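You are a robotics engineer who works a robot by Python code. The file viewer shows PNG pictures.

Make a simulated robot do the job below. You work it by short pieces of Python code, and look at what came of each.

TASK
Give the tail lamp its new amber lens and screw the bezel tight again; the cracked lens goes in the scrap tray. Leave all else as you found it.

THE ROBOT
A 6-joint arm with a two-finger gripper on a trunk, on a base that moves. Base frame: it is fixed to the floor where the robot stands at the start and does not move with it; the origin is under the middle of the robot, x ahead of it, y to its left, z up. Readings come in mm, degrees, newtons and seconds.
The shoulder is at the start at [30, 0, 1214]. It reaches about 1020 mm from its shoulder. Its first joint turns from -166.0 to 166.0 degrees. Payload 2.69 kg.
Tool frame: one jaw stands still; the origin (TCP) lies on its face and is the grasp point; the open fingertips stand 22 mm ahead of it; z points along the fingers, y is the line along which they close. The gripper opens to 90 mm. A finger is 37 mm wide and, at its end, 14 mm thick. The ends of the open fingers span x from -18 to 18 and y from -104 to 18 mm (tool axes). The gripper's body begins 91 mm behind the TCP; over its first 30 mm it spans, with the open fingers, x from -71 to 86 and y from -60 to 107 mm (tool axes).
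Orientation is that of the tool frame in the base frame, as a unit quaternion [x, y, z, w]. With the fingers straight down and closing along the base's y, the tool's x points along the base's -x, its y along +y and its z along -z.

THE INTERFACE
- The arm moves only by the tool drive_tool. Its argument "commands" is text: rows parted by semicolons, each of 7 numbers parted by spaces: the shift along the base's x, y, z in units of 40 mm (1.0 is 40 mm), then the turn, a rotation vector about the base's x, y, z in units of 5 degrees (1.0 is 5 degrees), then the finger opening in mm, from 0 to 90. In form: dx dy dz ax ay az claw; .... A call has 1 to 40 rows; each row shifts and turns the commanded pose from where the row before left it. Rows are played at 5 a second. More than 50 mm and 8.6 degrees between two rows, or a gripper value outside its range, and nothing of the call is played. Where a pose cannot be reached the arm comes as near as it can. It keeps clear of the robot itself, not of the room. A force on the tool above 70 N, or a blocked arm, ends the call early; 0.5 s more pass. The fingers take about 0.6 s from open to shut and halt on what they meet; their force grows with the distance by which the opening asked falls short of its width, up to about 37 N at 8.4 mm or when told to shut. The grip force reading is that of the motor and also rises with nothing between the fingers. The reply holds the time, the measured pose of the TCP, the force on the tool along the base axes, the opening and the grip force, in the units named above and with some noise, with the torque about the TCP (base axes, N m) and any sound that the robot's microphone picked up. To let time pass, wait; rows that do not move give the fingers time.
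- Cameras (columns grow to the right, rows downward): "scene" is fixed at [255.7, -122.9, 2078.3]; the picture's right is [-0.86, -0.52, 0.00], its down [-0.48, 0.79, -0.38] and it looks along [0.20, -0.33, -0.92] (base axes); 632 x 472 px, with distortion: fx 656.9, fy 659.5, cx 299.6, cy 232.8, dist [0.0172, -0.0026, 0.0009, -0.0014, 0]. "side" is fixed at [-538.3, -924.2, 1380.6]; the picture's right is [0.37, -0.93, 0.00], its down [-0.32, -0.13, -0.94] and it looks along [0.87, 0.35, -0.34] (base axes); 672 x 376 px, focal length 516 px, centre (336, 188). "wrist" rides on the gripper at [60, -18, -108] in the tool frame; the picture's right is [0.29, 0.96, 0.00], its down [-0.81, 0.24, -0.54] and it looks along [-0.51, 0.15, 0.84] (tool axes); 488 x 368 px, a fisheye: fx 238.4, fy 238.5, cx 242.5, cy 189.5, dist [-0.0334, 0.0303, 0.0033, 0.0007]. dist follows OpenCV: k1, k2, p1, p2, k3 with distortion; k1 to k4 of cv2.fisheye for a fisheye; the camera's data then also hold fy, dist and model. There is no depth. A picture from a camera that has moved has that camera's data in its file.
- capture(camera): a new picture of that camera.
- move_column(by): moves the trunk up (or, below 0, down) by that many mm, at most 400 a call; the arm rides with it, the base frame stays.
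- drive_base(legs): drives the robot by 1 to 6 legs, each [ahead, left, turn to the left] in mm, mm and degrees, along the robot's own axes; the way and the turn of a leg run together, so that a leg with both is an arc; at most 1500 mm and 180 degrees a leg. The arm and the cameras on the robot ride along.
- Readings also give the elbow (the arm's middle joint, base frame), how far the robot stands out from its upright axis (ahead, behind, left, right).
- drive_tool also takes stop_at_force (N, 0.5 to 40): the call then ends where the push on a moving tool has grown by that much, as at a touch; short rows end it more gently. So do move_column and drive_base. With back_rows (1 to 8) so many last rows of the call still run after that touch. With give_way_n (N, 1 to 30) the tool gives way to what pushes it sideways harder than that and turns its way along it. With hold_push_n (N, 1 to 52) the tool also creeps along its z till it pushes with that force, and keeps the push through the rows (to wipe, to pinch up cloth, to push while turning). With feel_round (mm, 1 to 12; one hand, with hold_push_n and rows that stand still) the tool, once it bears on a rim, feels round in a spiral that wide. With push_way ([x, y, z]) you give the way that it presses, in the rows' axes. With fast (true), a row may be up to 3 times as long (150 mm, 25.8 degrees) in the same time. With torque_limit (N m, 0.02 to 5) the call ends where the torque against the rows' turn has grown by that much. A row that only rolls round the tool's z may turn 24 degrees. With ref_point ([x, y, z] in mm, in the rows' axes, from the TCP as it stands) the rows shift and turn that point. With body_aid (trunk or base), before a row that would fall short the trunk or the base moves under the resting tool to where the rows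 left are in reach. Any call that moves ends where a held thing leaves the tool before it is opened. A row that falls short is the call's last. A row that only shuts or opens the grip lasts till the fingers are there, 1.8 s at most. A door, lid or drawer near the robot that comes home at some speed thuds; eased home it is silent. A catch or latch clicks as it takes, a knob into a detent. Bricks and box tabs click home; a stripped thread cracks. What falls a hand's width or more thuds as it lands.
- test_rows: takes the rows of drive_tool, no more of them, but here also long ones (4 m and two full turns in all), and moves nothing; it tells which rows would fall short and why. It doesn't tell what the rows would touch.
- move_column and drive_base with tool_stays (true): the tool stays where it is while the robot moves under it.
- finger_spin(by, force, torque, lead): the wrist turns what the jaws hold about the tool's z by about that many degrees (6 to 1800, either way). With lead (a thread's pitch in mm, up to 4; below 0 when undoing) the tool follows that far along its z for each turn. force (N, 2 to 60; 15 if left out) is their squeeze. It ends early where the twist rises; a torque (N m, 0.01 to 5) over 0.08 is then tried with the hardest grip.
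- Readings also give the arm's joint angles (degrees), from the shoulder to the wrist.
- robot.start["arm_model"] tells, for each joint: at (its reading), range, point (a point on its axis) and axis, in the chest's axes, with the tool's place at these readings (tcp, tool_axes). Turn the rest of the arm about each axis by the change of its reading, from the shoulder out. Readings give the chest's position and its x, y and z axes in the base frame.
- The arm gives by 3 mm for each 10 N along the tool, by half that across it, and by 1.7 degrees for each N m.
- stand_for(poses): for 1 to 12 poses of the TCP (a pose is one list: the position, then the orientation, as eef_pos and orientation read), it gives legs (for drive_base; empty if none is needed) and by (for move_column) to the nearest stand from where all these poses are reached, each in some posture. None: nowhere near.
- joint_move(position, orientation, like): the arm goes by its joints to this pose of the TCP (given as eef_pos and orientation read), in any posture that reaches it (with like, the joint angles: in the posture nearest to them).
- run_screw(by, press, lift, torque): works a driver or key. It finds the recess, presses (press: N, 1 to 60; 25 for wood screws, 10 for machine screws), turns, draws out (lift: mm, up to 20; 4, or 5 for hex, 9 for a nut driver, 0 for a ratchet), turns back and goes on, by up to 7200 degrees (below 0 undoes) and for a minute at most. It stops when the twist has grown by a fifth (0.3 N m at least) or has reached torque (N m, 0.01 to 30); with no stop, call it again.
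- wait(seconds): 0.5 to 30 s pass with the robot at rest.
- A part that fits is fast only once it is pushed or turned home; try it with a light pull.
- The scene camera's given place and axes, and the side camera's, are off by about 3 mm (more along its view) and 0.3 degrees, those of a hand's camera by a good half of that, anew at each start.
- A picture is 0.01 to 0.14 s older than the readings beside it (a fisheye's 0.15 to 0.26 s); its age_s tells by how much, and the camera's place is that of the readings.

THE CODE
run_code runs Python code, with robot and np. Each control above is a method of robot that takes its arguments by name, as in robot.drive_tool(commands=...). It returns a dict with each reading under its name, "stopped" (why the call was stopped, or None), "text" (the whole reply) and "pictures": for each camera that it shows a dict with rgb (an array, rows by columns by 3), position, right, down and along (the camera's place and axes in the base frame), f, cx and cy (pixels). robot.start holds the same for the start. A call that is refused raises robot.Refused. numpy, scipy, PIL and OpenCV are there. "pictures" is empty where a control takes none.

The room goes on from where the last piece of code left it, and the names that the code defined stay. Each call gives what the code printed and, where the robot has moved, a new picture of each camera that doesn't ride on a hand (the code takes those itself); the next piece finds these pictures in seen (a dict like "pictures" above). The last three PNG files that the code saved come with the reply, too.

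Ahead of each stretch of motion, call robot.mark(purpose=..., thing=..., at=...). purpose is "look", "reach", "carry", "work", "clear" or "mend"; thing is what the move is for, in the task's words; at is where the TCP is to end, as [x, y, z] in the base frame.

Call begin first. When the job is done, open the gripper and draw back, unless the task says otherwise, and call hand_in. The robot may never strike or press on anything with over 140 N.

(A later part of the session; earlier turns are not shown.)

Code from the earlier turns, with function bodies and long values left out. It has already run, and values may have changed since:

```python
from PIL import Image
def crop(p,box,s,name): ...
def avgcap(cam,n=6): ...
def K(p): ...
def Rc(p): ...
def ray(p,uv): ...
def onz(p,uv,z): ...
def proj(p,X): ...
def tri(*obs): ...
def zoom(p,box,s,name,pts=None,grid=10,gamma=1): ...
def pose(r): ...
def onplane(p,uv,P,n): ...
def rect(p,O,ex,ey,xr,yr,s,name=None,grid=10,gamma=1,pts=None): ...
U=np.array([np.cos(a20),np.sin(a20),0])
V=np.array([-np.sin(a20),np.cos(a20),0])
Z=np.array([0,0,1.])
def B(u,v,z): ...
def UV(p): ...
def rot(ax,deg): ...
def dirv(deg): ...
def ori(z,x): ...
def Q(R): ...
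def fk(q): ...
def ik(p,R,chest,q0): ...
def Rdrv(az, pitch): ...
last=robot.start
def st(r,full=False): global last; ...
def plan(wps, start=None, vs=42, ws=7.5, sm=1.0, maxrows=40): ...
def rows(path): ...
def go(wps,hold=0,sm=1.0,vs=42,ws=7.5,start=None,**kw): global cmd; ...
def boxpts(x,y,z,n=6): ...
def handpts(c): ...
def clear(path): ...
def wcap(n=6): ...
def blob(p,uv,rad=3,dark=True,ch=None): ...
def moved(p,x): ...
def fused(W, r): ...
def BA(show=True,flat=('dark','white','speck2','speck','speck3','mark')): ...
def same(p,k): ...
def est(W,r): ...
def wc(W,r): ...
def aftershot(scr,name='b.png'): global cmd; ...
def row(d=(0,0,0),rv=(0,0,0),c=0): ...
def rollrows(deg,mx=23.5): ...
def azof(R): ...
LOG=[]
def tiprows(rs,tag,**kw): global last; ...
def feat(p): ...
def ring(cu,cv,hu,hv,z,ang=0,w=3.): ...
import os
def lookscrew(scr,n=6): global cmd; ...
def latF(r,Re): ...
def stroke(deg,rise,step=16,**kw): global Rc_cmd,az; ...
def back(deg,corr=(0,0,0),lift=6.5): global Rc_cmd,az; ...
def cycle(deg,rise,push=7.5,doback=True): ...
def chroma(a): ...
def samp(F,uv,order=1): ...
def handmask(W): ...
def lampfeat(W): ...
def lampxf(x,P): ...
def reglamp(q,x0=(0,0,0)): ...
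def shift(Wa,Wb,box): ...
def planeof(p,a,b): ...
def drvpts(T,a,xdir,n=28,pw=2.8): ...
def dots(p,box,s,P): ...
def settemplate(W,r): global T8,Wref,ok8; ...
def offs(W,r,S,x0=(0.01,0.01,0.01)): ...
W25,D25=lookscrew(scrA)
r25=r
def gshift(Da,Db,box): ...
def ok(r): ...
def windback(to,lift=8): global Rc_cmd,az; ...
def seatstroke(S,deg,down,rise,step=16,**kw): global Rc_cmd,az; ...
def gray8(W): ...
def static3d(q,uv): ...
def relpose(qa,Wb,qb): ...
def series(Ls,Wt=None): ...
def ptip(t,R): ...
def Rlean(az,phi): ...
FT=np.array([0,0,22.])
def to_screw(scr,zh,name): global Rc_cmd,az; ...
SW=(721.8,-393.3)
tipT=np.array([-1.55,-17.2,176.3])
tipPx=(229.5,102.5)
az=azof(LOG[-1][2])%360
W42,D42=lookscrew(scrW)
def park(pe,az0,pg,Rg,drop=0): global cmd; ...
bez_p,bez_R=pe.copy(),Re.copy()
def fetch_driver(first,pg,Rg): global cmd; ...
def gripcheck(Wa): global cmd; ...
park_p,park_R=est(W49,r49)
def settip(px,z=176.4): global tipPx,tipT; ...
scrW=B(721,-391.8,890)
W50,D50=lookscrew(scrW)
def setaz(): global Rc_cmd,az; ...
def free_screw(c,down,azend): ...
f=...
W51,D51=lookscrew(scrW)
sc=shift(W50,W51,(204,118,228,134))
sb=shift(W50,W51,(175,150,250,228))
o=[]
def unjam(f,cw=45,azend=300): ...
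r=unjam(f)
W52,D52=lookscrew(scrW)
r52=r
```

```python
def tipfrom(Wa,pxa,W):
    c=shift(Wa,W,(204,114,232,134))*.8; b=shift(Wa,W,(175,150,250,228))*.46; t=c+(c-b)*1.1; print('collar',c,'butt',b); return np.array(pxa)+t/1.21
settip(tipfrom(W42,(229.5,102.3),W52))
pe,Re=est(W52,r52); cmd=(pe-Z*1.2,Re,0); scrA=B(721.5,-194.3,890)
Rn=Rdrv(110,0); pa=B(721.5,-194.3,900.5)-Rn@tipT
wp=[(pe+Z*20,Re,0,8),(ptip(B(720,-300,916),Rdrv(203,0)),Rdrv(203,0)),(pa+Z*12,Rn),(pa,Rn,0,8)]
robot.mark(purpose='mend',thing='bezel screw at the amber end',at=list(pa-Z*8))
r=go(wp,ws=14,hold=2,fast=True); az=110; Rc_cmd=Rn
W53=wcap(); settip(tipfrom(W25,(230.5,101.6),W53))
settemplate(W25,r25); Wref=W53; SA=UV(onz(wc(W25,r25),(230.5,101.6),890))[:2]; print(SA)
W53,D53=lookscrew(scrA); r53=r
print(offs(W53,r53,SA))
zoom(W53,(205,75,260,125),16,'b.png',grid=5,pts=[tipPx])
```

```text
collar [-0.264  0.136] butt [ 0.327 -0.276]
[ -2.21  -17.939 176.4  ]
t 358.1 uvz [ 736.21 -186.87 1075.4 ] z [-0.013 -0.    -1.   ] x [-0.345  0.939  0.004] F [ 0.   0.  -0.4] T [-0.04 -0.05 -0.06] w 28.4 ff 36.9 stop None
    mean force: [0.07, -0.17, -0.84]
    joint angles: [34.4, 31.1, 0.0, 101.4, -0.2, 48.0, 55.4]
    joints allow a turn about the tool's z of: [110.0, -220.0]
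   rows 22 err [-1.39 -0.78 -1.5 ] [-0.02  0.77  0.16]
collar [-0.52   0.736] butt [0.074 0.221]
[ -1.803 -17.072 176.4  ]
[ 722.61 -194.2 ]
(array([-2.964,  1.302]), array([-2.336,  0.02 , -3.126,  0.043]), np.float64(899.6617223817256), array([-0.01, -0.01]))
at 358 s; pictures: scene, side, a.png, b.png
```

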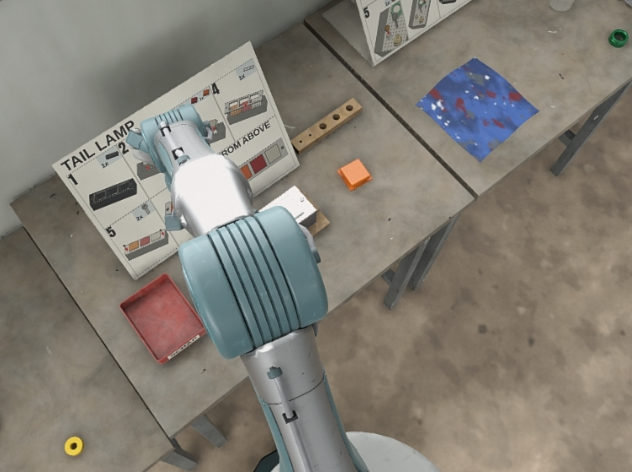

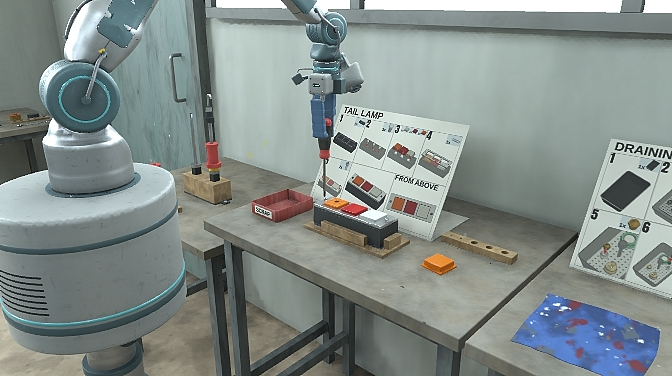

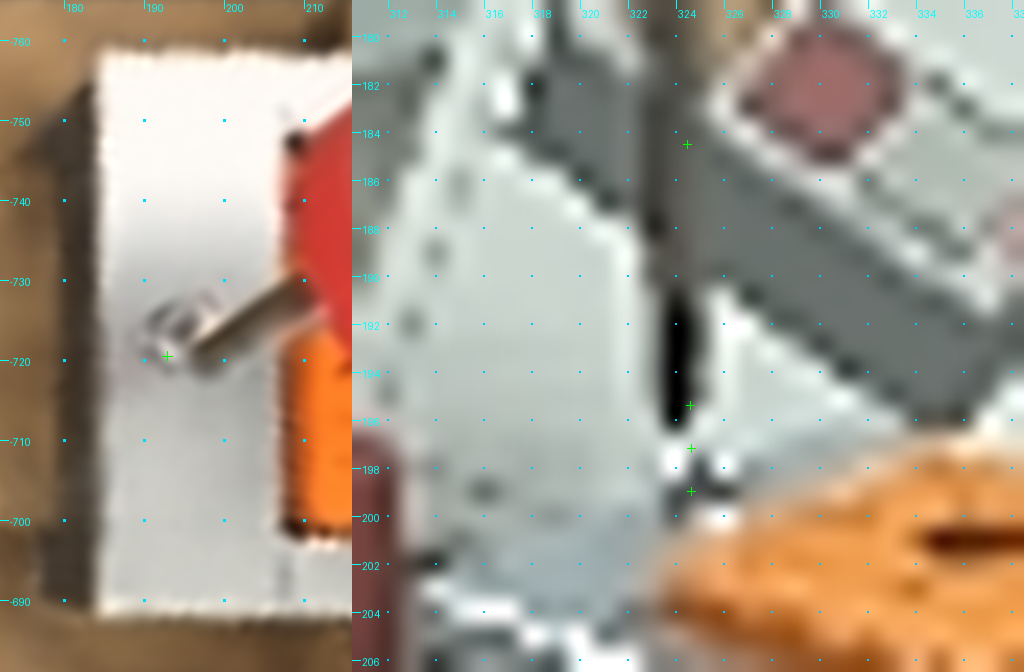

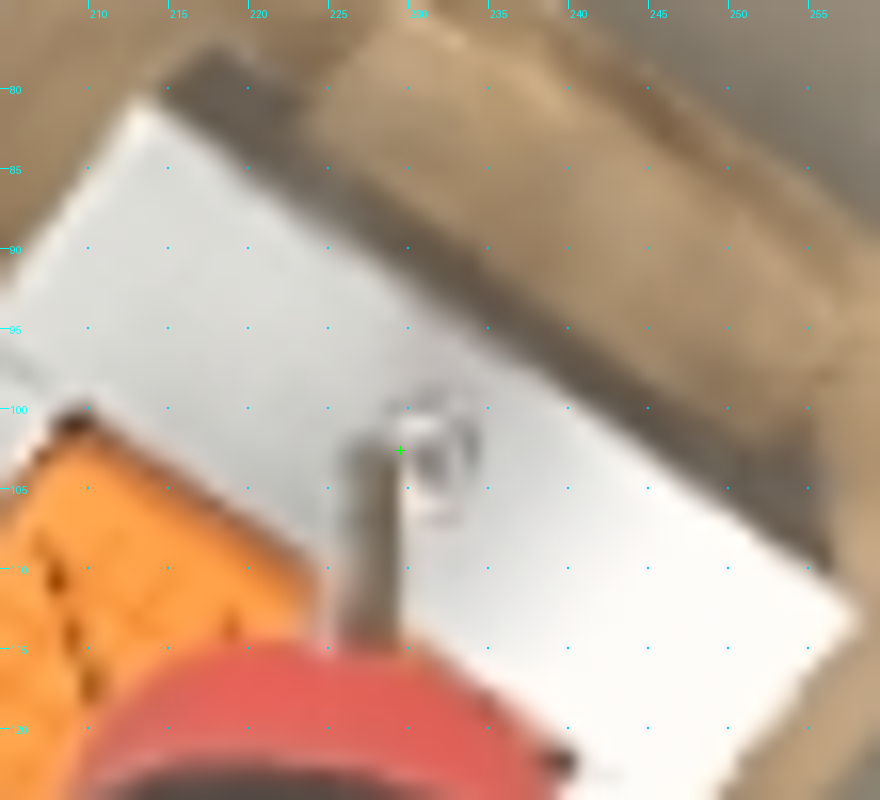

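```python
settip((228.9,102.6))
r=tiprows([row(B(3.2,-.5,-1),-V*.6)]+[row(-Z*2.8)]*3+[row()]*2,'seat'); f=latF(r,Rc_cmd); print('   tipF',UV(f))
assert 2<f[2]<16 and ok(r)
r=tiprows([row(np.r_[f[:2]*.2,0],-Z*6)]*2+[row(rv=-Z*7)]*14,'cw',torque_limit=.14); f=setaz()
if ok(r) and (LOG[-1][1]+LOG[-1][2]@tipT)[2]<893.6:
    r=tiprows([row(np.r_[f[:2]*.2,max(f[2]-1,0)*.2])]*2+[row(rv=Z*7)]*12+[row(rv=Z*5)]*24,'ccw',torque_limit=.14); f=setaz()
    if ok(r):
        n=int((315-az)/8)
        r=tiprows([row(np.r_[f[:2]*.2,(f[2]-3)*.1],Z*8)]*2+[row(rv=Z*8)]*(n-2)+[row()],'ccw',torque_limit=.14); f=setaz()
W54,D54=lookscrew(scrA); r54=r
```

```text
[ -1.936 -17.826 176.4  ]
seat t 359.4 tip [ 721.24 -196.24  893.5 ] lean [-0.1  -0.09] F [ 0.24 -0.13  5.06] T [-0.07  0.05 -0.02] j7 55.2 w 28.4  []
   tipF [ 0.19 -0.18  6.06]
cw t 363.1 tip [ 721.53 -193.96  892.66] lean [0.53 0.21] F [1.58 1.21 3.5 ] T [ 0.17 -0.28 -0.03] j7 162.0 w 28.4  []
   az -0.2 tipF [1.62 0.58 4.5 ]
ccw t 371.0 tip [ 721.3  -196.    892.35] lean [0.48 0.13] F [ 1.79 -0.84 -1.1 ] T [-0.1  -0.3   0.03] j7 -38.9 w 28.4  []
   az 203.8 tipF [ 1.78 -0.67 -0.1 ]
ccw t 374.0 tip [ 721.42 -193.72  892.54] lean [0.44 0.32] F [2.4  0.13 0.8 ] T [ 0.09 -0.34  0.  ] j7 -146.3 w 28.4  []
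   az 308.0 tipF [1.86 0.46 1.8 ]
at 374 s; pictures: scene, side, a.png
```

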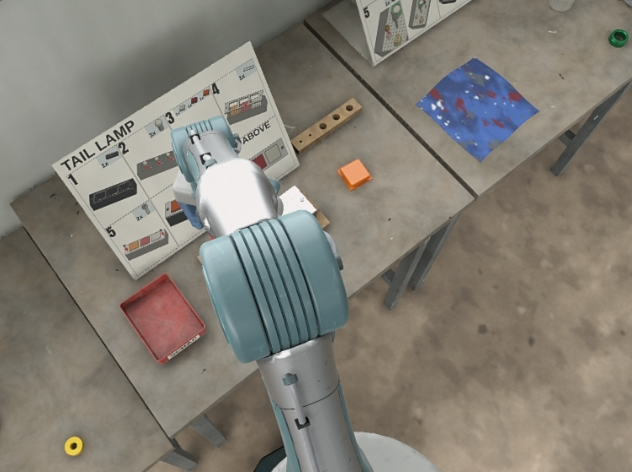

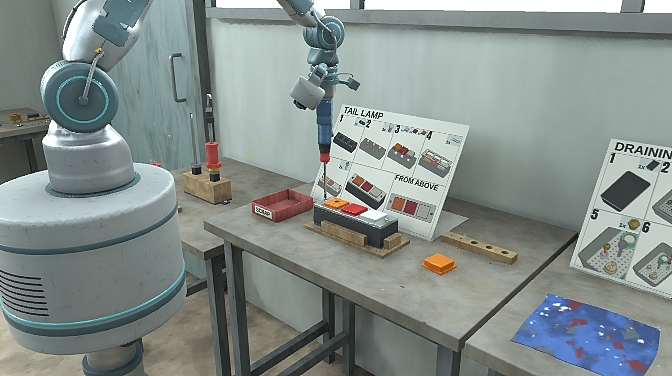

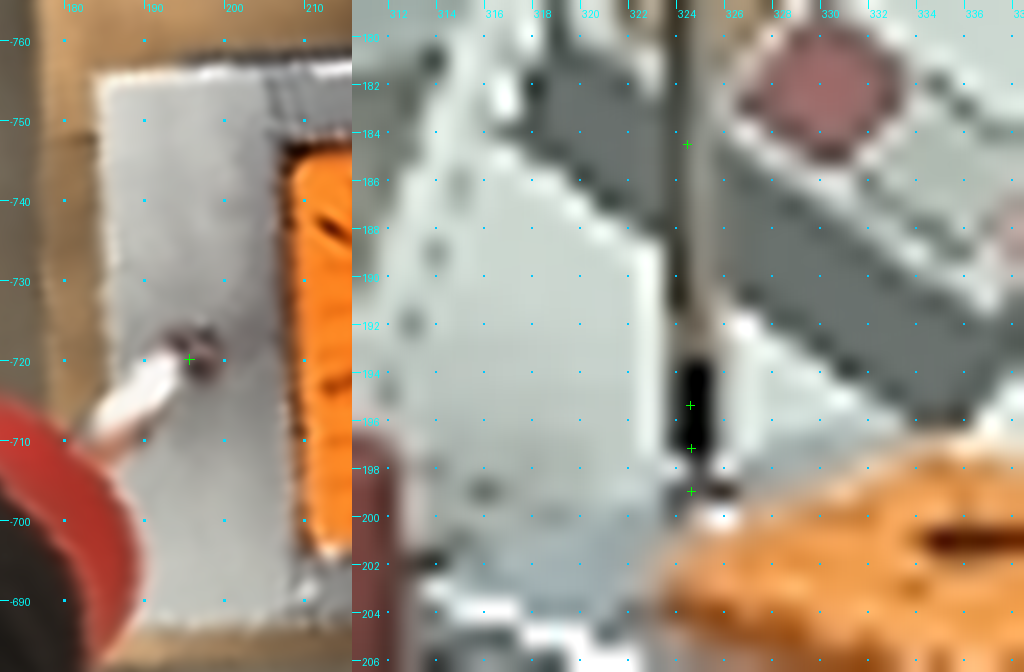

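```python
print(az,UV(park_p),park_R)
S_=same(avgcap('scene',4),'S'); D_=same(avgcap('side',4),'D')
Image.fromarray(S_['rgb'].astype(np.uint8)).resize((1264,944),Image.BICUBIC).save('s.png')
Image.fromarray(D_['rgb'].astype(np.uint8)).resize((1344,752),Image.BICUBIC).save('d.png')
```

```text
308.04443336739956 [ 555.92 -610.01  837.44] [[ 0.024 -0.411  0.911]
 [-0.13  -0.905 -0.405]
 [ 0.991 -0.109 -0.075]]
at 374 s; pictures: s.png, d.png
```

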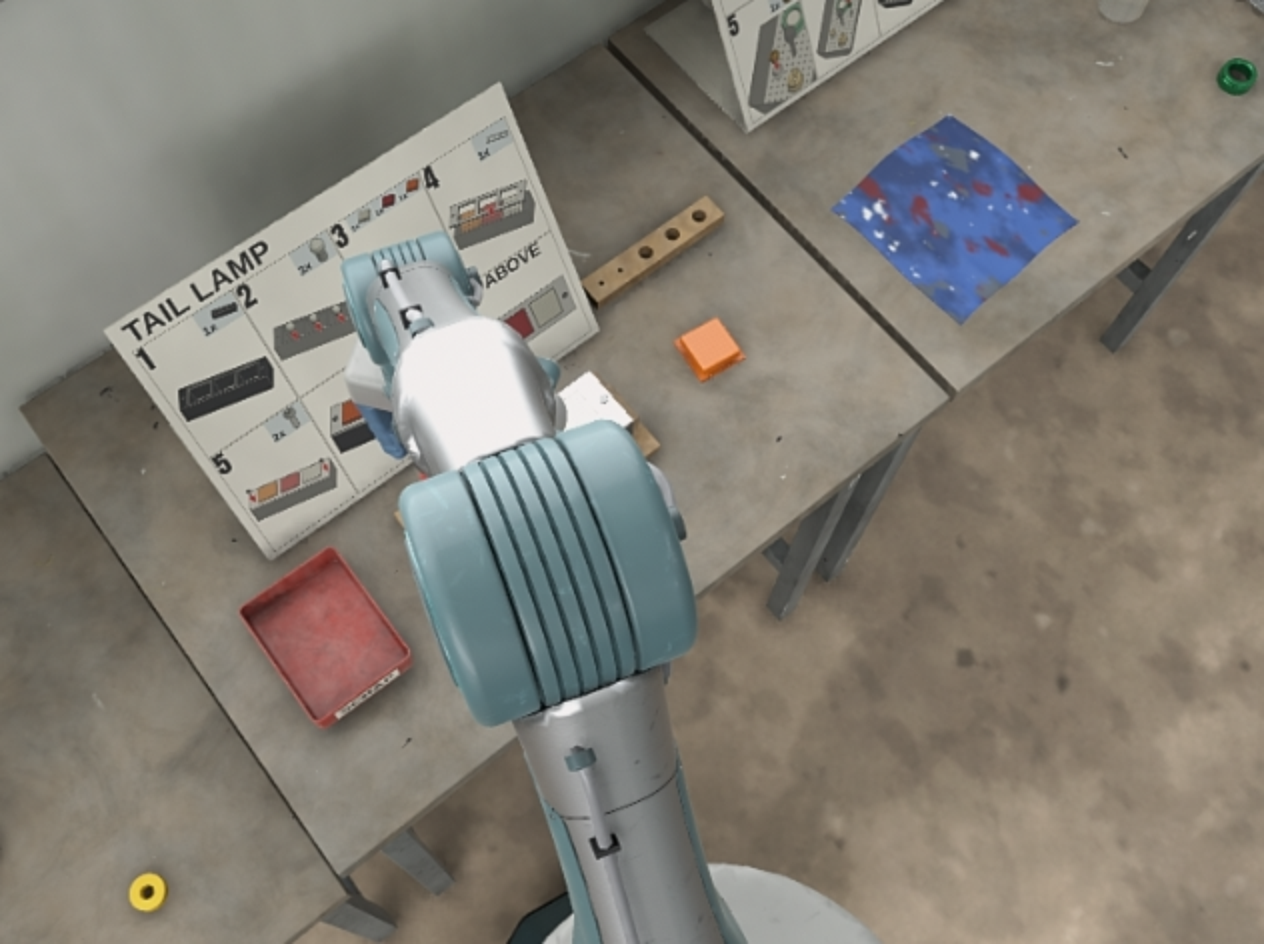

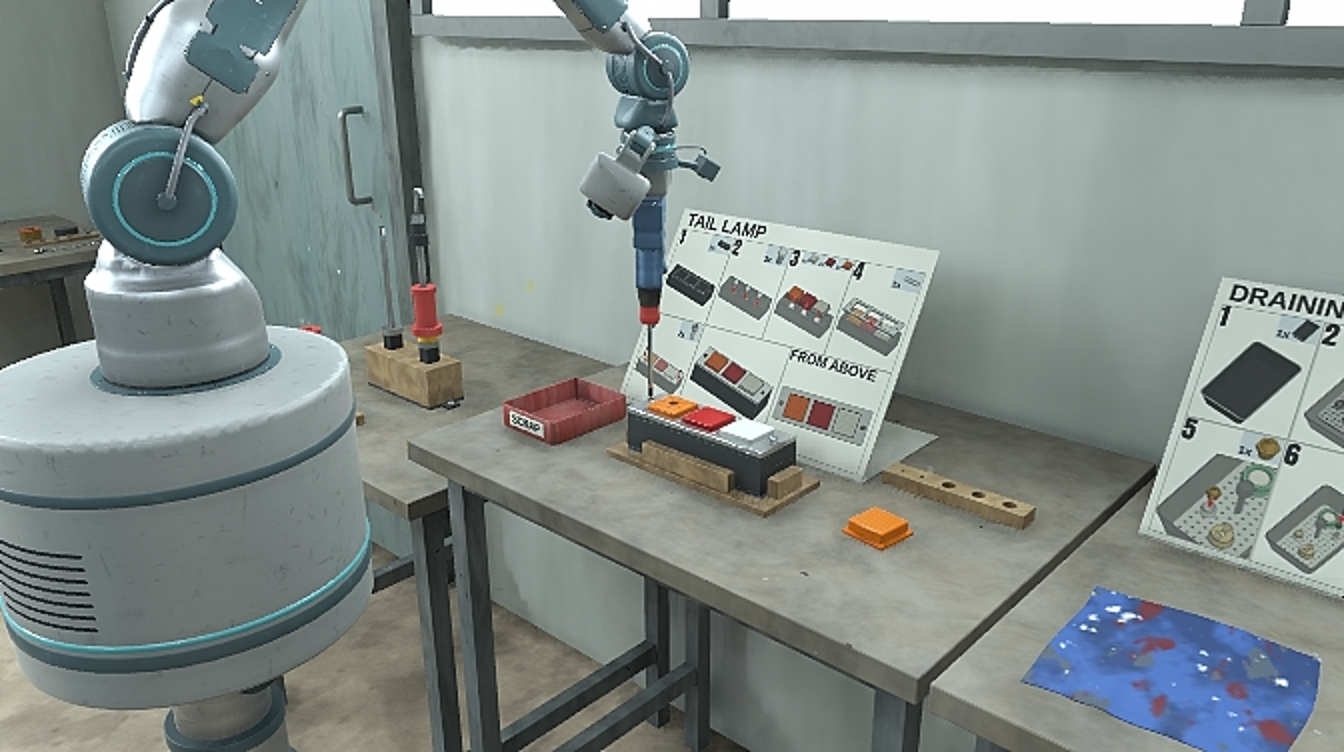

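```python
def park(pe,az0,pg,Rg,drop=0,rel=(0,0,0)):
    global cmd
    cmd=(pe-Z*drop,Rdrv(az0,0),0); t0=UV(pe+Rdrv(az0,0)@tipT); rel=np.array(rel,float)
    wp=[(pe+rel+Z*1.5,Rdrv(az0,0),0,2),(pe+rel+Z*26,Rdrv(az0,0),0,10)]
    for a,k in ((az0*.62,.3),(az0*.24,.65)): wp.append((ptip(B(700,t0[1]+(-500-t0[1])*k,945),Rdrv(a,0)),Rdrv(a,0)))
    wp+=[(ptip(B(715,-510,925),Rdrv(min(az0,10),22)),Rdrv(min(az0,10),22)),(B(590,-585,985),Rdrv(-3,58)),(pg+Z*50,Rg),(pg+Z*7,Rg,0,20)]
    path=plan(wp,ws=12,vs=45); print(len(path),clear(path))
    t=robot.test_rows(commands='; '.join(rows(path[::2]+[path[-1]])))['text']; assert 'every row' in t,t
    robot.mark(purpose='carry',thing='screwdriver',at=list(pg))
    r=go(wp,ws=12,vs=45,fast=True); assert ok(r)
    r=go([(cmd[0]-Z*11,None,0,2)],sm=0,stop_at_force=2.5)
    Wt=wcap(1); print(UV(est(Wt,r)[0]),UV(pg)); assert r['stopped'] and r['gripper_width']>27
    robot.mark(purpose='clear',thing='screwdriver',at=list(cmd[0]+Z*45))
    r=st(robot.drive_tool(commands='; '.join([row(c=28),row(c=32),row(-V*1,c=36),row(-V*1.5,c=40),row(c=40)]))); return r
pe,Re=est(W54,r54); r55=park(pe,az,park_p,park_R,rel=B(1.3,.3,0))
W55=wcap(3); Image.fromarray(W55['rgb'].astype(np.uint8)).resize((976,736),Image.BICUBIC).save('w.png')
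D_=same(avgcap('side',6),'D'); zoom(D_,(300,185,420,265),9,'d.png',grid=0)
```

```text
40 [161, 161, 161, 165, 170, 172, 173, 176, 179, 180, 183, 189, 196, 205, 216, 226, 219, 196, 179, 166, 159, 156, 157, 163, 156, 159, 172, 198, 226, 239, 252, 260, 262, 266, 264, 261, 261, 259, 257, 257]
t 382.2 uvz [ 556.67 -610.21  846.  ] z [ 0.994 -0.066 -0.084] x [ 0.076 -0.117  0.99 ] F [ 0.06  0.13 -0.6 ] T [-0.03  0.02  0.  ] w 28.4 ff 36.6 stop None
    joint angles: [98.1, 84.3, 0.0, 78.7, 103.5, 81.0, 22.9]
    joints allow a turn about the tool's z of: [150.0, -190.0]
   rows 39 err [ 0.76 -0.19  1.56] [0.19 0.53 0.17]
t 383.9 uvz [ 557.1 -610.8  837.6] z [ 0.995 -0.065 -0.081] x [ 0.073 -0.117  0.99 ] F [-0.37 -0.45 -0.4 ] T [0.   0.05 0.03] w 28.4 ff 37.2 stop stopped in row 6: the force on the tool changed by as much as was asked; the commanded pose now lies on the row's line, as far along as the tool got
    joint angles: [98.2, 85.4, 0.0, 77.6, 103.6, 81.2, 22.8]
    joints allow a turn about the tool's z of: [150.0, -190.0]
    stopped in row 6: the force on the tool changed by as much as was asked; the commanded pose now lies on the row's line, as far along as the tool got
   rows 6 err [ 1.18 -0.78  4.16] [0.14 0.36 0.24]
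[ 557.02 -611.19  838.16] [ 555.92 -610.01  837.44]
t 385.7 uvz [ 555.94 -612.28  839.  ] z [ 0.995 -0.069 -0.075] x [ 0.067 -0.113  0.991] F [1.7 0.3 0.1] T [-0.02  0.    0.01] w 39.8 ff 0.0 stop None
    joint angles: [98.2, 85.7, 0.0, 77.0, 103.6, 81.4, 23.0]
    joints allow a turn about the tool's z of: [140.0, -190.0]
at 386 s; pictures: scene, side, w.png, d.png
```

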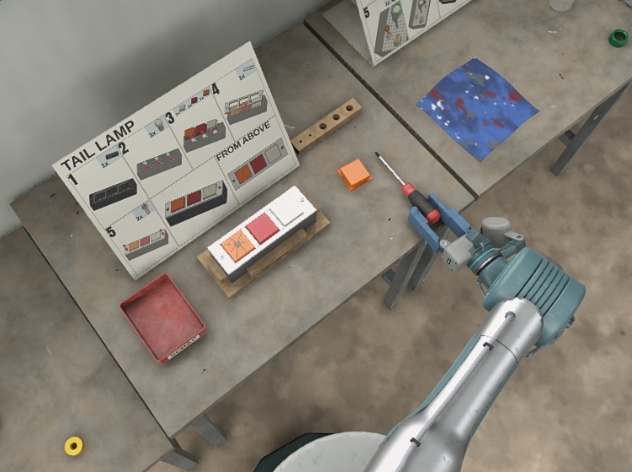

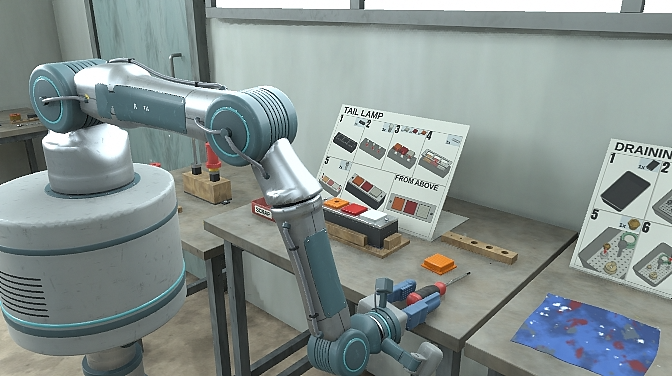

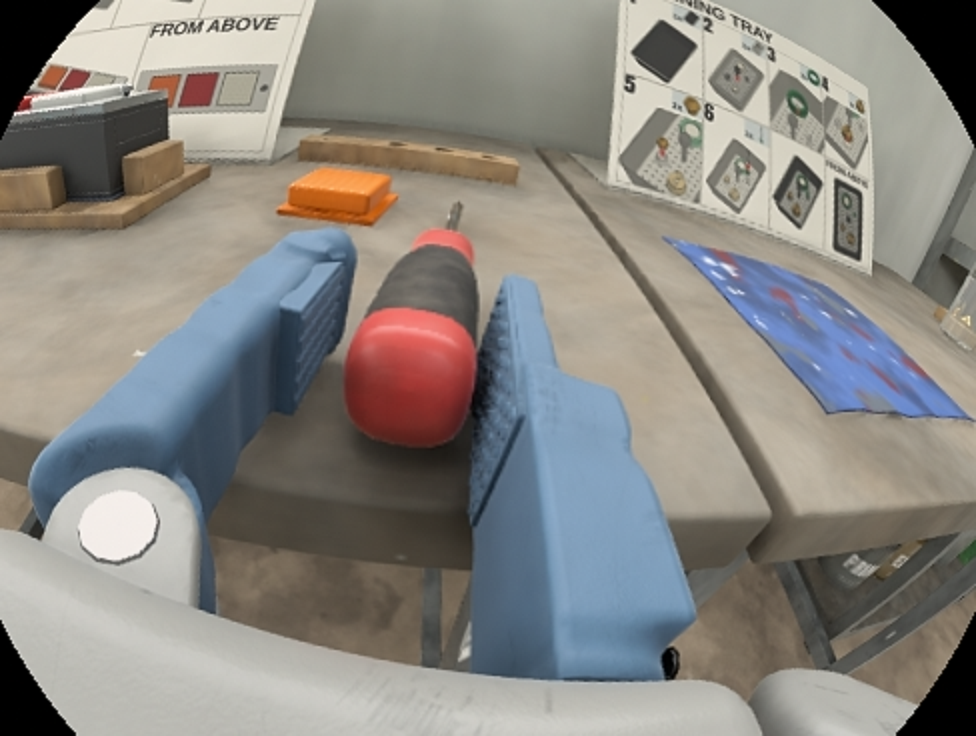

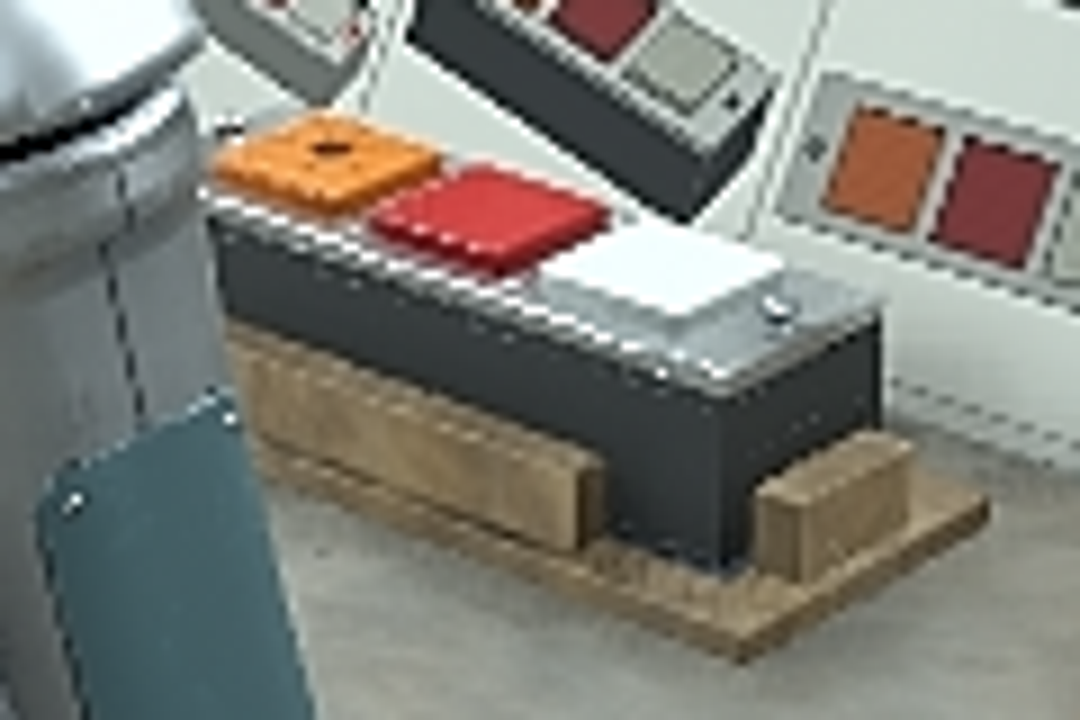

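```python
park_p=B(556.4,-610.6,837.7)
pe,Re=est(W55,r55); print(UV(pe)); cmd=(pe,park_R,40)
Rb=Rlean(89.8,11.5); pb=B(760.5,-293.5,900.6)-Rb@FT
wp=[(pe+B(0,-1,45),park_R,44,20),(B(620,-520,960),Rdrv(20,45),60),(pb+B(-5,-15,35),Rb,84),(pb,Rb,84,20)]
t=robot.test_rows(commands='; '.join(rows(plan(wp))))['text']; assert 'every row' in t,t
robot.mark(purpose='reach',thing='bezel',at=list(pb-Z*17.5))
r56=go(wp,hold=1); W56=wcap(4); q56=wc(W56,r56); pe,Re=est(W56,r56); print('fixed tip',UV(pe+Re@FT))
rect(q56,B(0,0,887.7),-V,-U,(170,420),(-775,-670),4.9,'a.png',gamma=1.3)
Image.fromarray(W56['rgb'].astype(np.uint8)).resize((976,736),Image.BICUBIC).save('w.png')
print(UV(bez_p+bez_R@FT))
```

```text
[ 556.85 -612.55  838.8 ]
t 391.5 uvz [ 757.17 -295.03  920.1 ] z [ 0.201 -0.001 -0.98 ] x [0.007 1.    0.001] F [ 0.31  0.32 -0.1 ] T [-0.01  0.02  0.01] w 83.4 ff 0.1 stop None
    joint angles: [46.0, 48.1, 0.0, 100.8, 14.3, 21.2, 51.4]
    joints allow a turn about the tool's z of: [120.0, -220.0]
   rows 25 err [ 1.05 -1.54 -2.06] [ 0.03 -0.12 -0.18]
fixed tip [ 761.55 -294.46  898.65]
[ 756.84 -293.97  884.31]
at 392 s; pictures: scene, side, a.png, w.png
```

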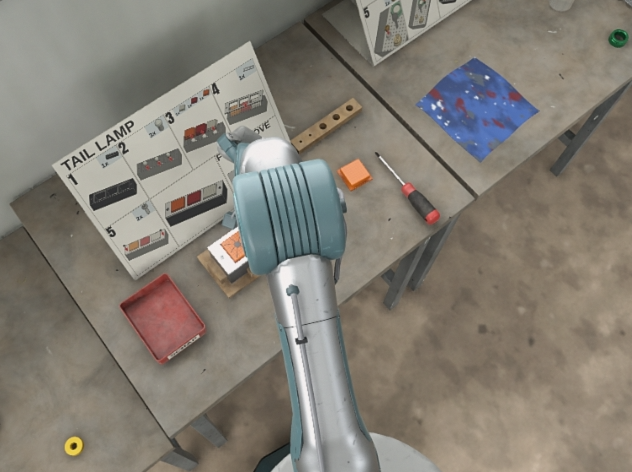

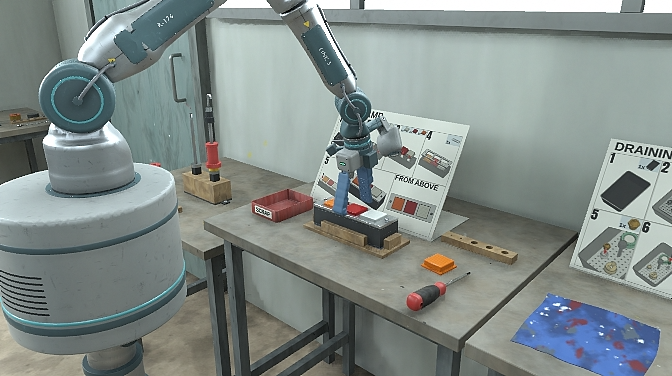

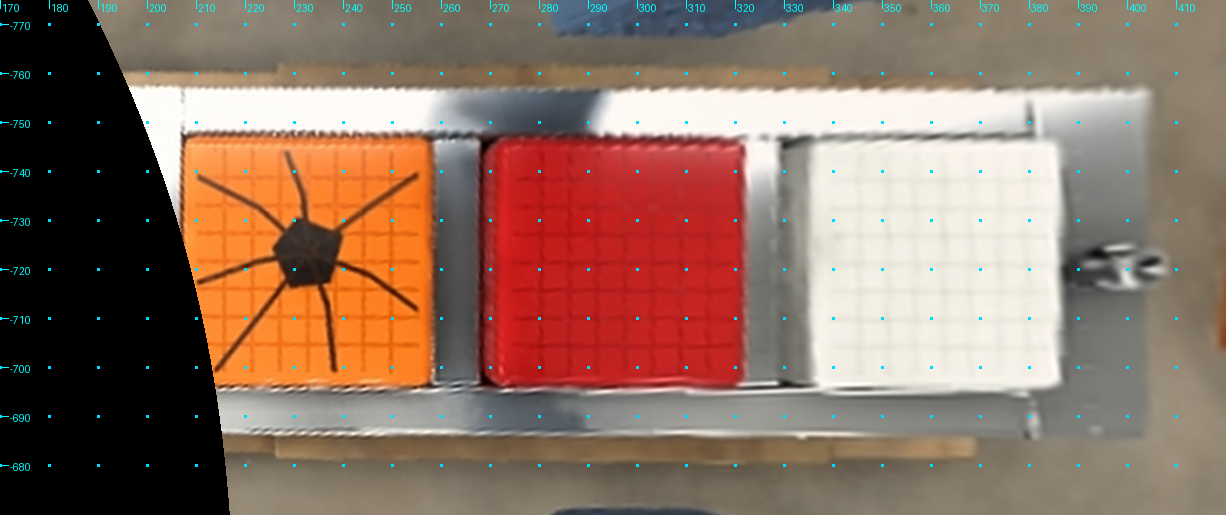

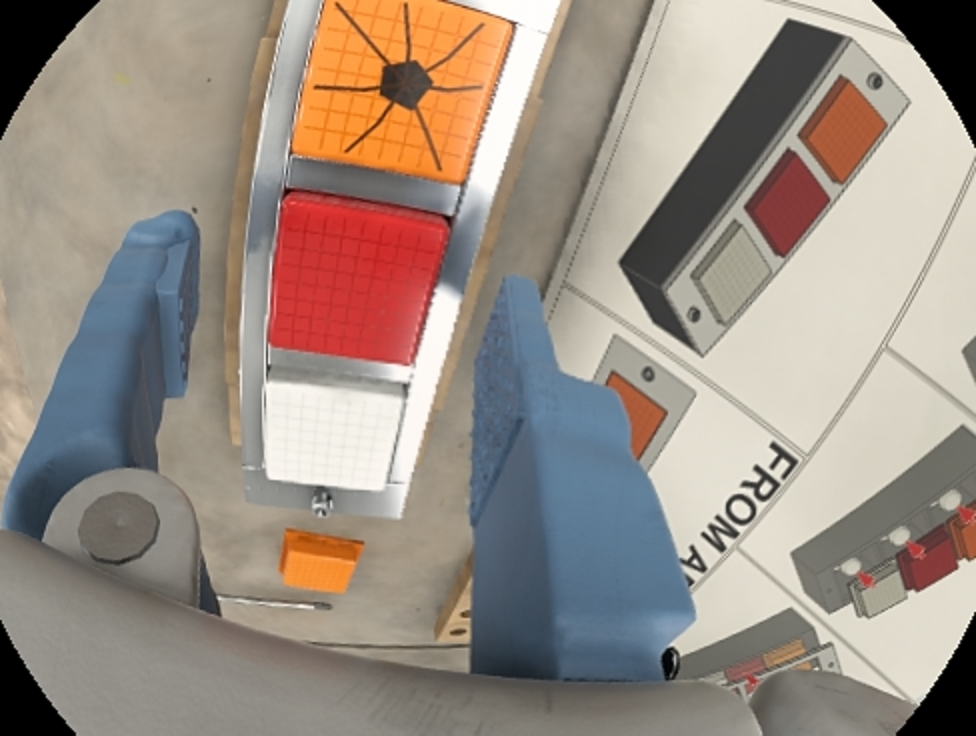

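```python
cmd=(pe,Re,84)
pg=B(757.5,-293.5,883.2)-Rb@FT
r=go([(pg+B(1.5,0,5),Rb,80,6),(pg,Rb,75,3)],sm=.5,hold=1)
W=wcap(3); pe,Re=est(W,r); print('fixed tip',UV(pe+Re@FT))
q,n,e=relpose(q56,W,wc(W,r)); print(n,e,UV(q['position']-wc(W,r)['position']))
rect(wc(W,r),B(0,0,887.7),-V,-U,(170,420),(-775,-670),4.9,'a.png',gamma=1.3)
W57,r57=W,r
```

```text
t 392.8 uvz [ 751.66 -292.77  906.3 ] z [ 0.193 -0.002 -0.981] x [ 0.007  1.    -0.001] F [ 0.05  0.44 -0.5 ] T [ 0.05 -0.01 -0.01] w 74.8 ff 0.0 stop None
    joint angles: [46.0, 49.2, 0.0, 101.3, 14.5, 19.8, 51.1]
    joints allow a turn about the tool's z of: [120.0, -220.0]
   rows 6 err [-1.45  0.71  1.54] [-0.06  0.36 -0.19]
fixed tip [ 755.57 -292.73  884.43]
102 0.07498101186403971 [-0.09 -0.09  1.21]
at 393 s; pictures: scene, side, a.png
```

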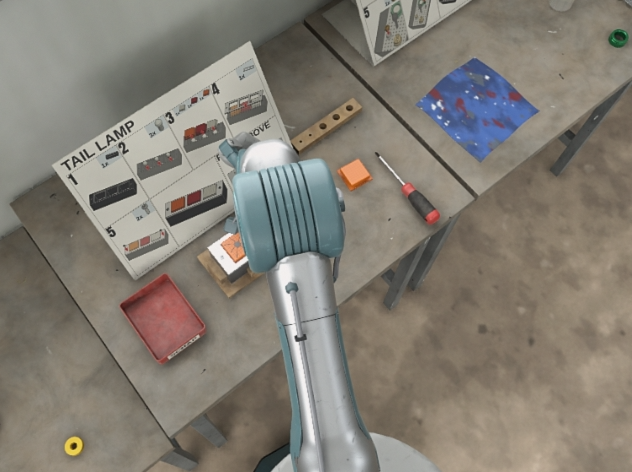

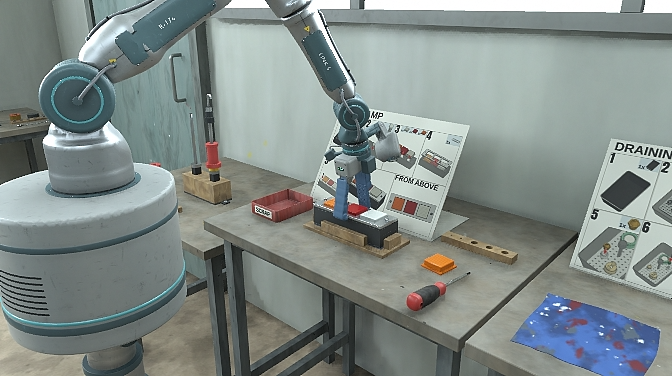

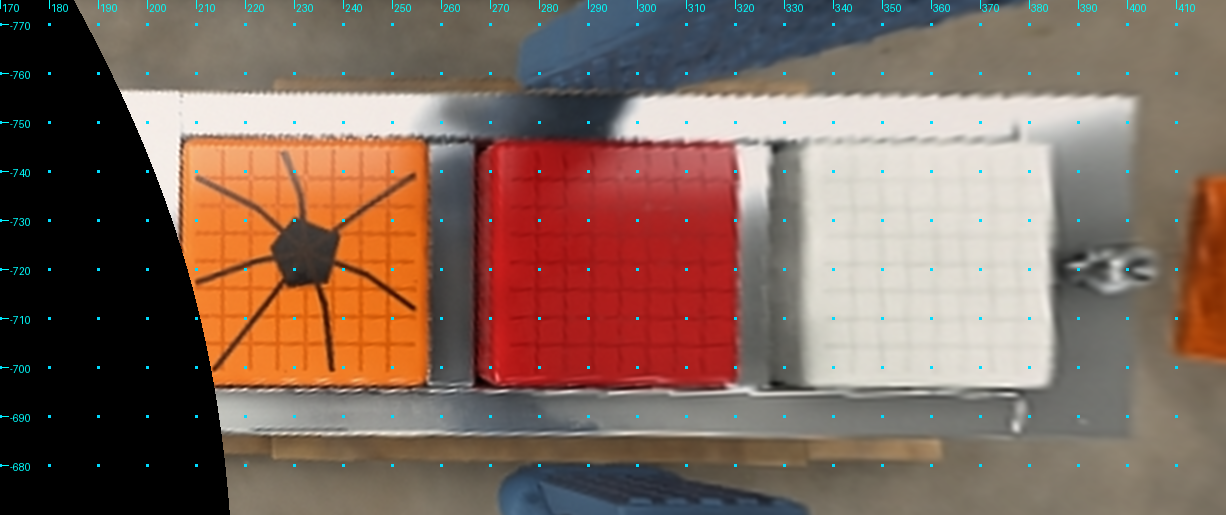

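```python
r=st(robot.drive_tool(commands='; '.join([row(U*.2-Z*.3,c=72),row(c=69),row(c=64.5),row(c=64.5),row(c=64.5)])))
W58=wcap(3); r58=r; bez_p,bez_R=est(W58,r58); print('fixed tip',UV(bez_p+bez_R@FT)); assert 67<r['gripper_width']<70
cmd=(bez_p,Rb,64.5)
robot.mark(purpose='carry',thing='bezel',at=list(bez_p+Z*9))
r59=go([(bez_p+Z*9,Rb,64.5,1.5)],sm=0,hold=3,stop_at_force=3)
W59=wcap(3); pe,Re=est(W59,r59); print('moved',UV(pe-bez_p))
Image.fromarray(np.hstack([W58['rgb'],W59['rgb']]).astype(np.uint8)).resize((1464,552),Image.BICUBIC).save('w.png')
D_=same(avgcap('side',6),'D'); zoom(D_,(300,185,420,265),9,'d.png',grid=0)
```

```text
t 394.4 uvz [ 751.69 -292.55  905.1 ] z [ 0.192 -0.004 -0.981] x [ 0.007  1.    -0.003] F [-0.57  0.11  1.1 ] T [-0.1   0.09 -0.02] w 68.6 ff 15.5 stop None
    mean force: [0.28, 0.25, 1.04]
    joint angles: [45.9, 49.3, 0.0, 101.2, 14.0, 19.8, 51.6]
    joints allow a turn about the tool's z of: [120.0, -220.0]
fixed tip [ 756.01 -292.81  883.72]
t 396.1 uvz [ 753.41 -292.88  909.3 ] z [ 0.196  0.001 -0.981] x [0.009 1.    0.003] F [ 0.43  0.58 -2.  ] T [ 0.13 -0.05  0.05] w 68.1 ff 15.3 stop stopped in row 6: the force on the tool changed by as much as was asked; the commanded pose now lies on the row's line, as far along as the tool got
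    joint angles: [46.0, 48.8, 0.0, 101.4, 14.9, 20.1, 50.8]
    joints allow a turn about the tool's z of: [120.0, -220.0]
    stopped in row 6: the force on the tool changed by as much as was asked; the commanded pose now lies on the row's line, as far along as the tool got
   rows 9 err [ 1.63 -0.14 -5.01] [ 0.15  0.23 -0.33]
moved [1.07 0.21 4.74]
at 396 s; pictures: scene, side, w.png, d.png
```

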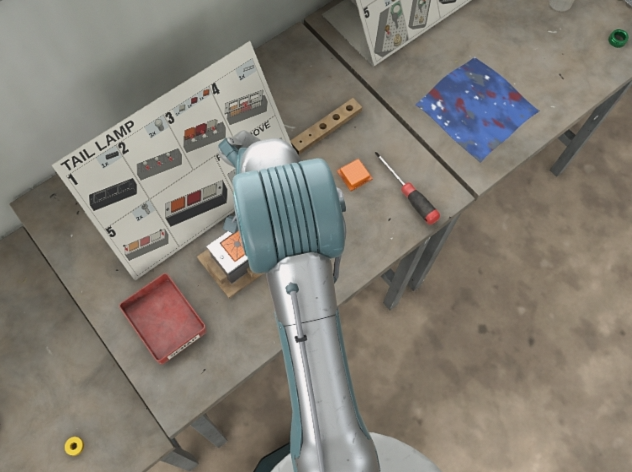

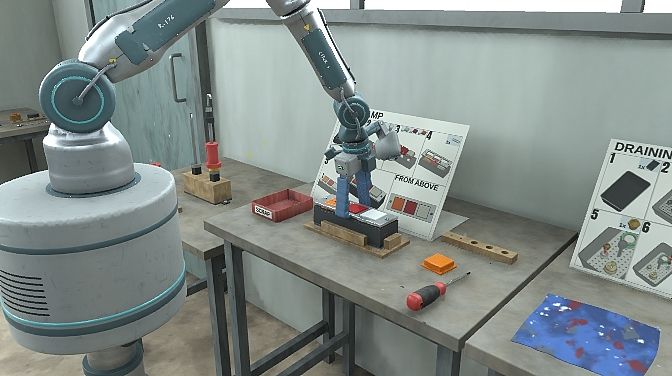

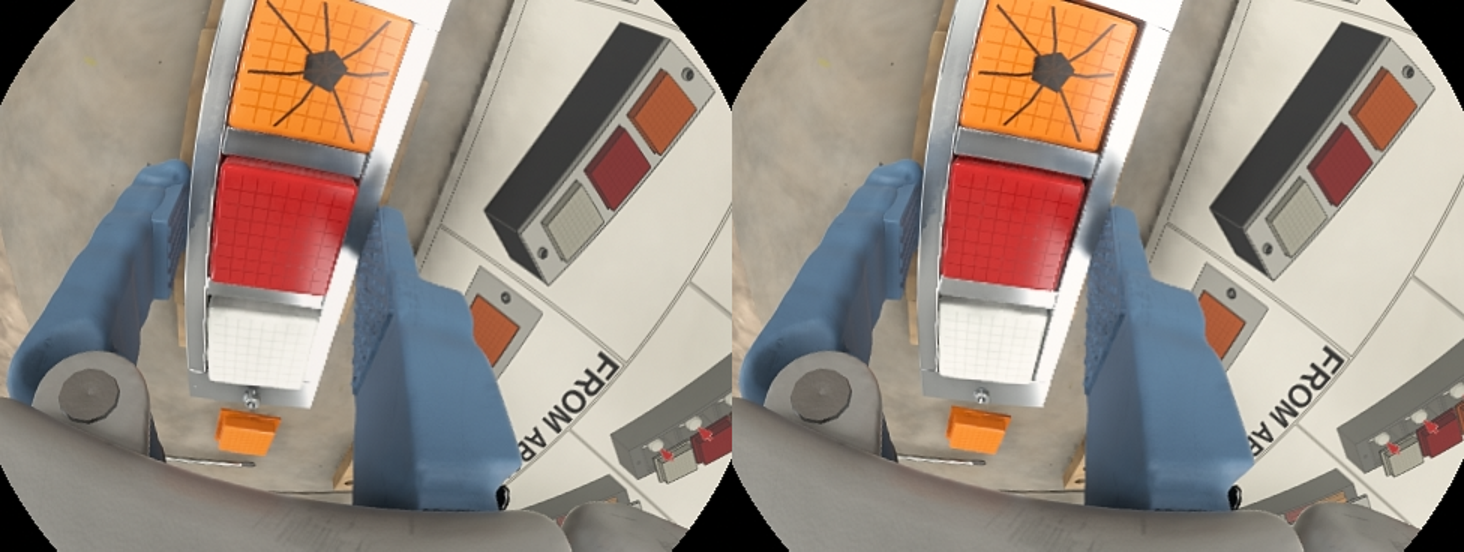

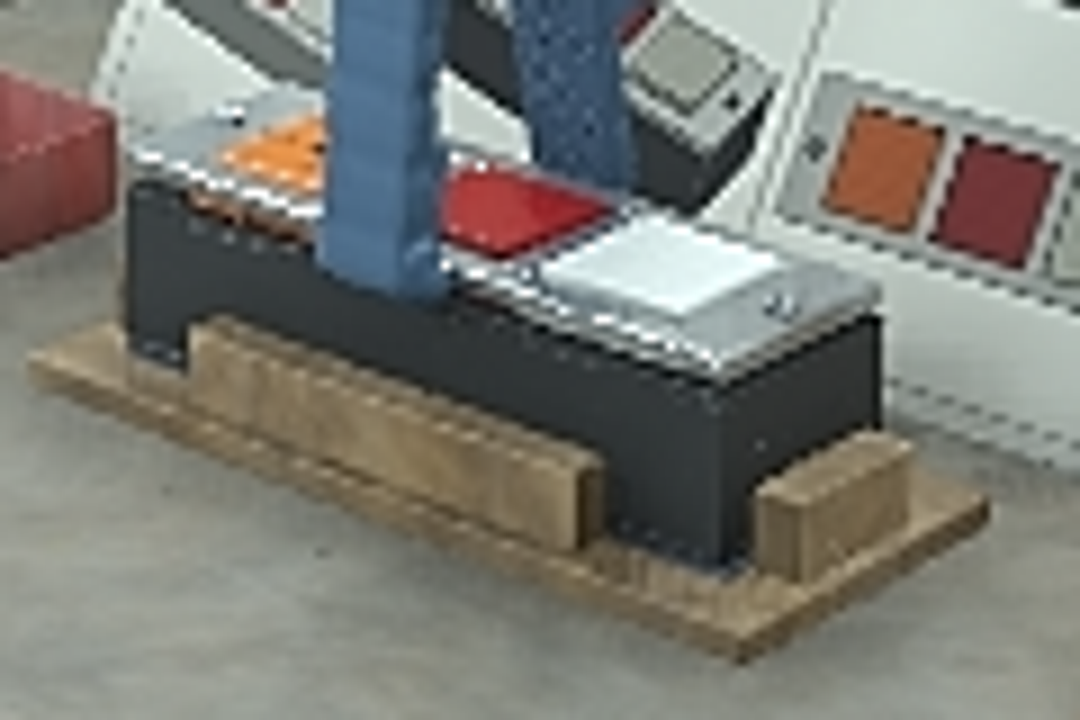

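```python
r=st(robot.wait(seconds=0.6))
for i,(tag,pe_,Re_,r_,W_) in enumerate(LOG):
    if r_['t']>195:
        print(i,tag,r_['t'],UV(pe_+Re_@tipT).round(1),'az',round(azof(Re_)%360),'F',UV(r_.get('mean force',r_['contact_force'])).round(1),'Tz',r_['ft_torque'][2],(r_['stopped'] or '')[:40])
zoom(W58,(135,245,200,285),9,'a.png',grid=0); A=np.array(Image.open('a.png'))
zoom(W59,(135,245,200,285),9,'a.png',grid=0); Image.fromarray(np.hstack([A,np.array(Image.open('a.png'))])).save('a.png')
```

```text
t 396.7 uvz [ 753.41 -292.88  909.4 ] z [ 0.196  0.001 -0.981] x [0.009 1.    0.003] F [-0.5  -0.39 -2.1 ] T [ 0.18 -0.12  0.01] w 68.1 ff 14.8 stop None
    mean force: [0.04, -0.65, -2.31]
    joint angles: [46.0, 48.8, 0.0, 101.4, 14.9, 20.1, 50.8]
27 stroke 198.4 [ 724.4 -191.   891.8] az 286 F [ 0.2 -0.4  8.4] Tz 0.0 
28 back 202.1 [ 719.3 -191.8  898.5] az 8 F [-0.5  0.  -1.6] Tz 0.03 
29 stroke 210.1 [ 723.4 -191.   893.1] az 286 F [0.5 0.1 6.1] Tz 0.0 
30 back 213.8 [ 719.1 -193.6  898. ] az 8 F [-0.2 -0.3 -0.9] Tz 0.01 
31 stroke 222.0 [ 722.8 -191.3  892.8] az 286 F [0.9 0.9 5.8] Tz 0.04 
32 back 225.5 [ 718.4 -194.   898.8] az 8 F [ 0.3 -0.1 -0.3] Tz 0.01 
33 stroke 233.7 [ 723.1 -190.3  892.9] az 286 F [-0.2 -0.6  8.1] Tz 0.02 
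34 back 237.6 [ 717.5 -191.5  899. ] az 8 F [ 1.   0.4 -0.3] Tz 0.0 
35 stroke 245.8 [ 723.6 -191.3  892.7] az 286 F [-0.1  0.7  8.4] Tz 0.02 
36 seat 284.1 [ 721.8 -390.6  892.8] az 7 F [0.6 0.  7.3] Tz -0.02 
37 bite 284.9 [ 720.  -391.5  893.1] az 9 F [-0.   0.3 -1. ] Tz 0.02 stopped in row 2: the torque grew by the
38 cw 287.7 [ 722.2 -390.2  892.3] az 345 F [-0.8  0.   5.7] Tz 0.04 
39 ccw light 293.3 [ 720.2 -392.8  892.3] az 87 F [ 0.6 -1.   2. ] Tz -0.01 
40 ccw light 298.9 [ 721.2 -391.8  892.3] az 285 F [ 0.5  1.6 -1.2] Tz 0.02 
41 seat 338.0 [ 718.6 -392.2  894. ] az 8 F [-0.  -1.2  3.8] Tz 0.0 
42 ccw 341.8 [ 721.3 -390.2  892.3] az 98 F [-0.4  1.6  0.6] Tz -0.01 stopped in row 16: the torque grew by th
43 cw 344.4 [ 722.5 -389.4  891.9] az 52 F [2.  2.3 3.3] Tz 0.0 
44 ccw 348.6 [ 720.7 -391.1  892.7] az 113 F [ 1.1 -1.   2.4] Tz 0.03 
45 ccw 353.6 [ 721.2 -391.   893.1] az 296 F [ 0.6 -1.1  2.8] Tz 0.02 
46 seat 359.4 [ 721.2 -196.2  893.5] az 110 F [ 0.2 -0.1  5.1] Tz -0.02 
47 cw 363.1 [ 721.5 -194.   892.7] az 360 F [1.6 1.2 3.5] Tz -0.03 
48 ccw 371.0 [ 721.3 -196.   892.4] az 204 F [ 1.8 -0.8 -1.1] Tz 0.03 
49 ccw 374.0 [ 721.4 -193.7  892.5] az 308 F [2.4 0.1 0.8] Tz 0.0
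at 397 s; pictures: scene, side, a.png
```

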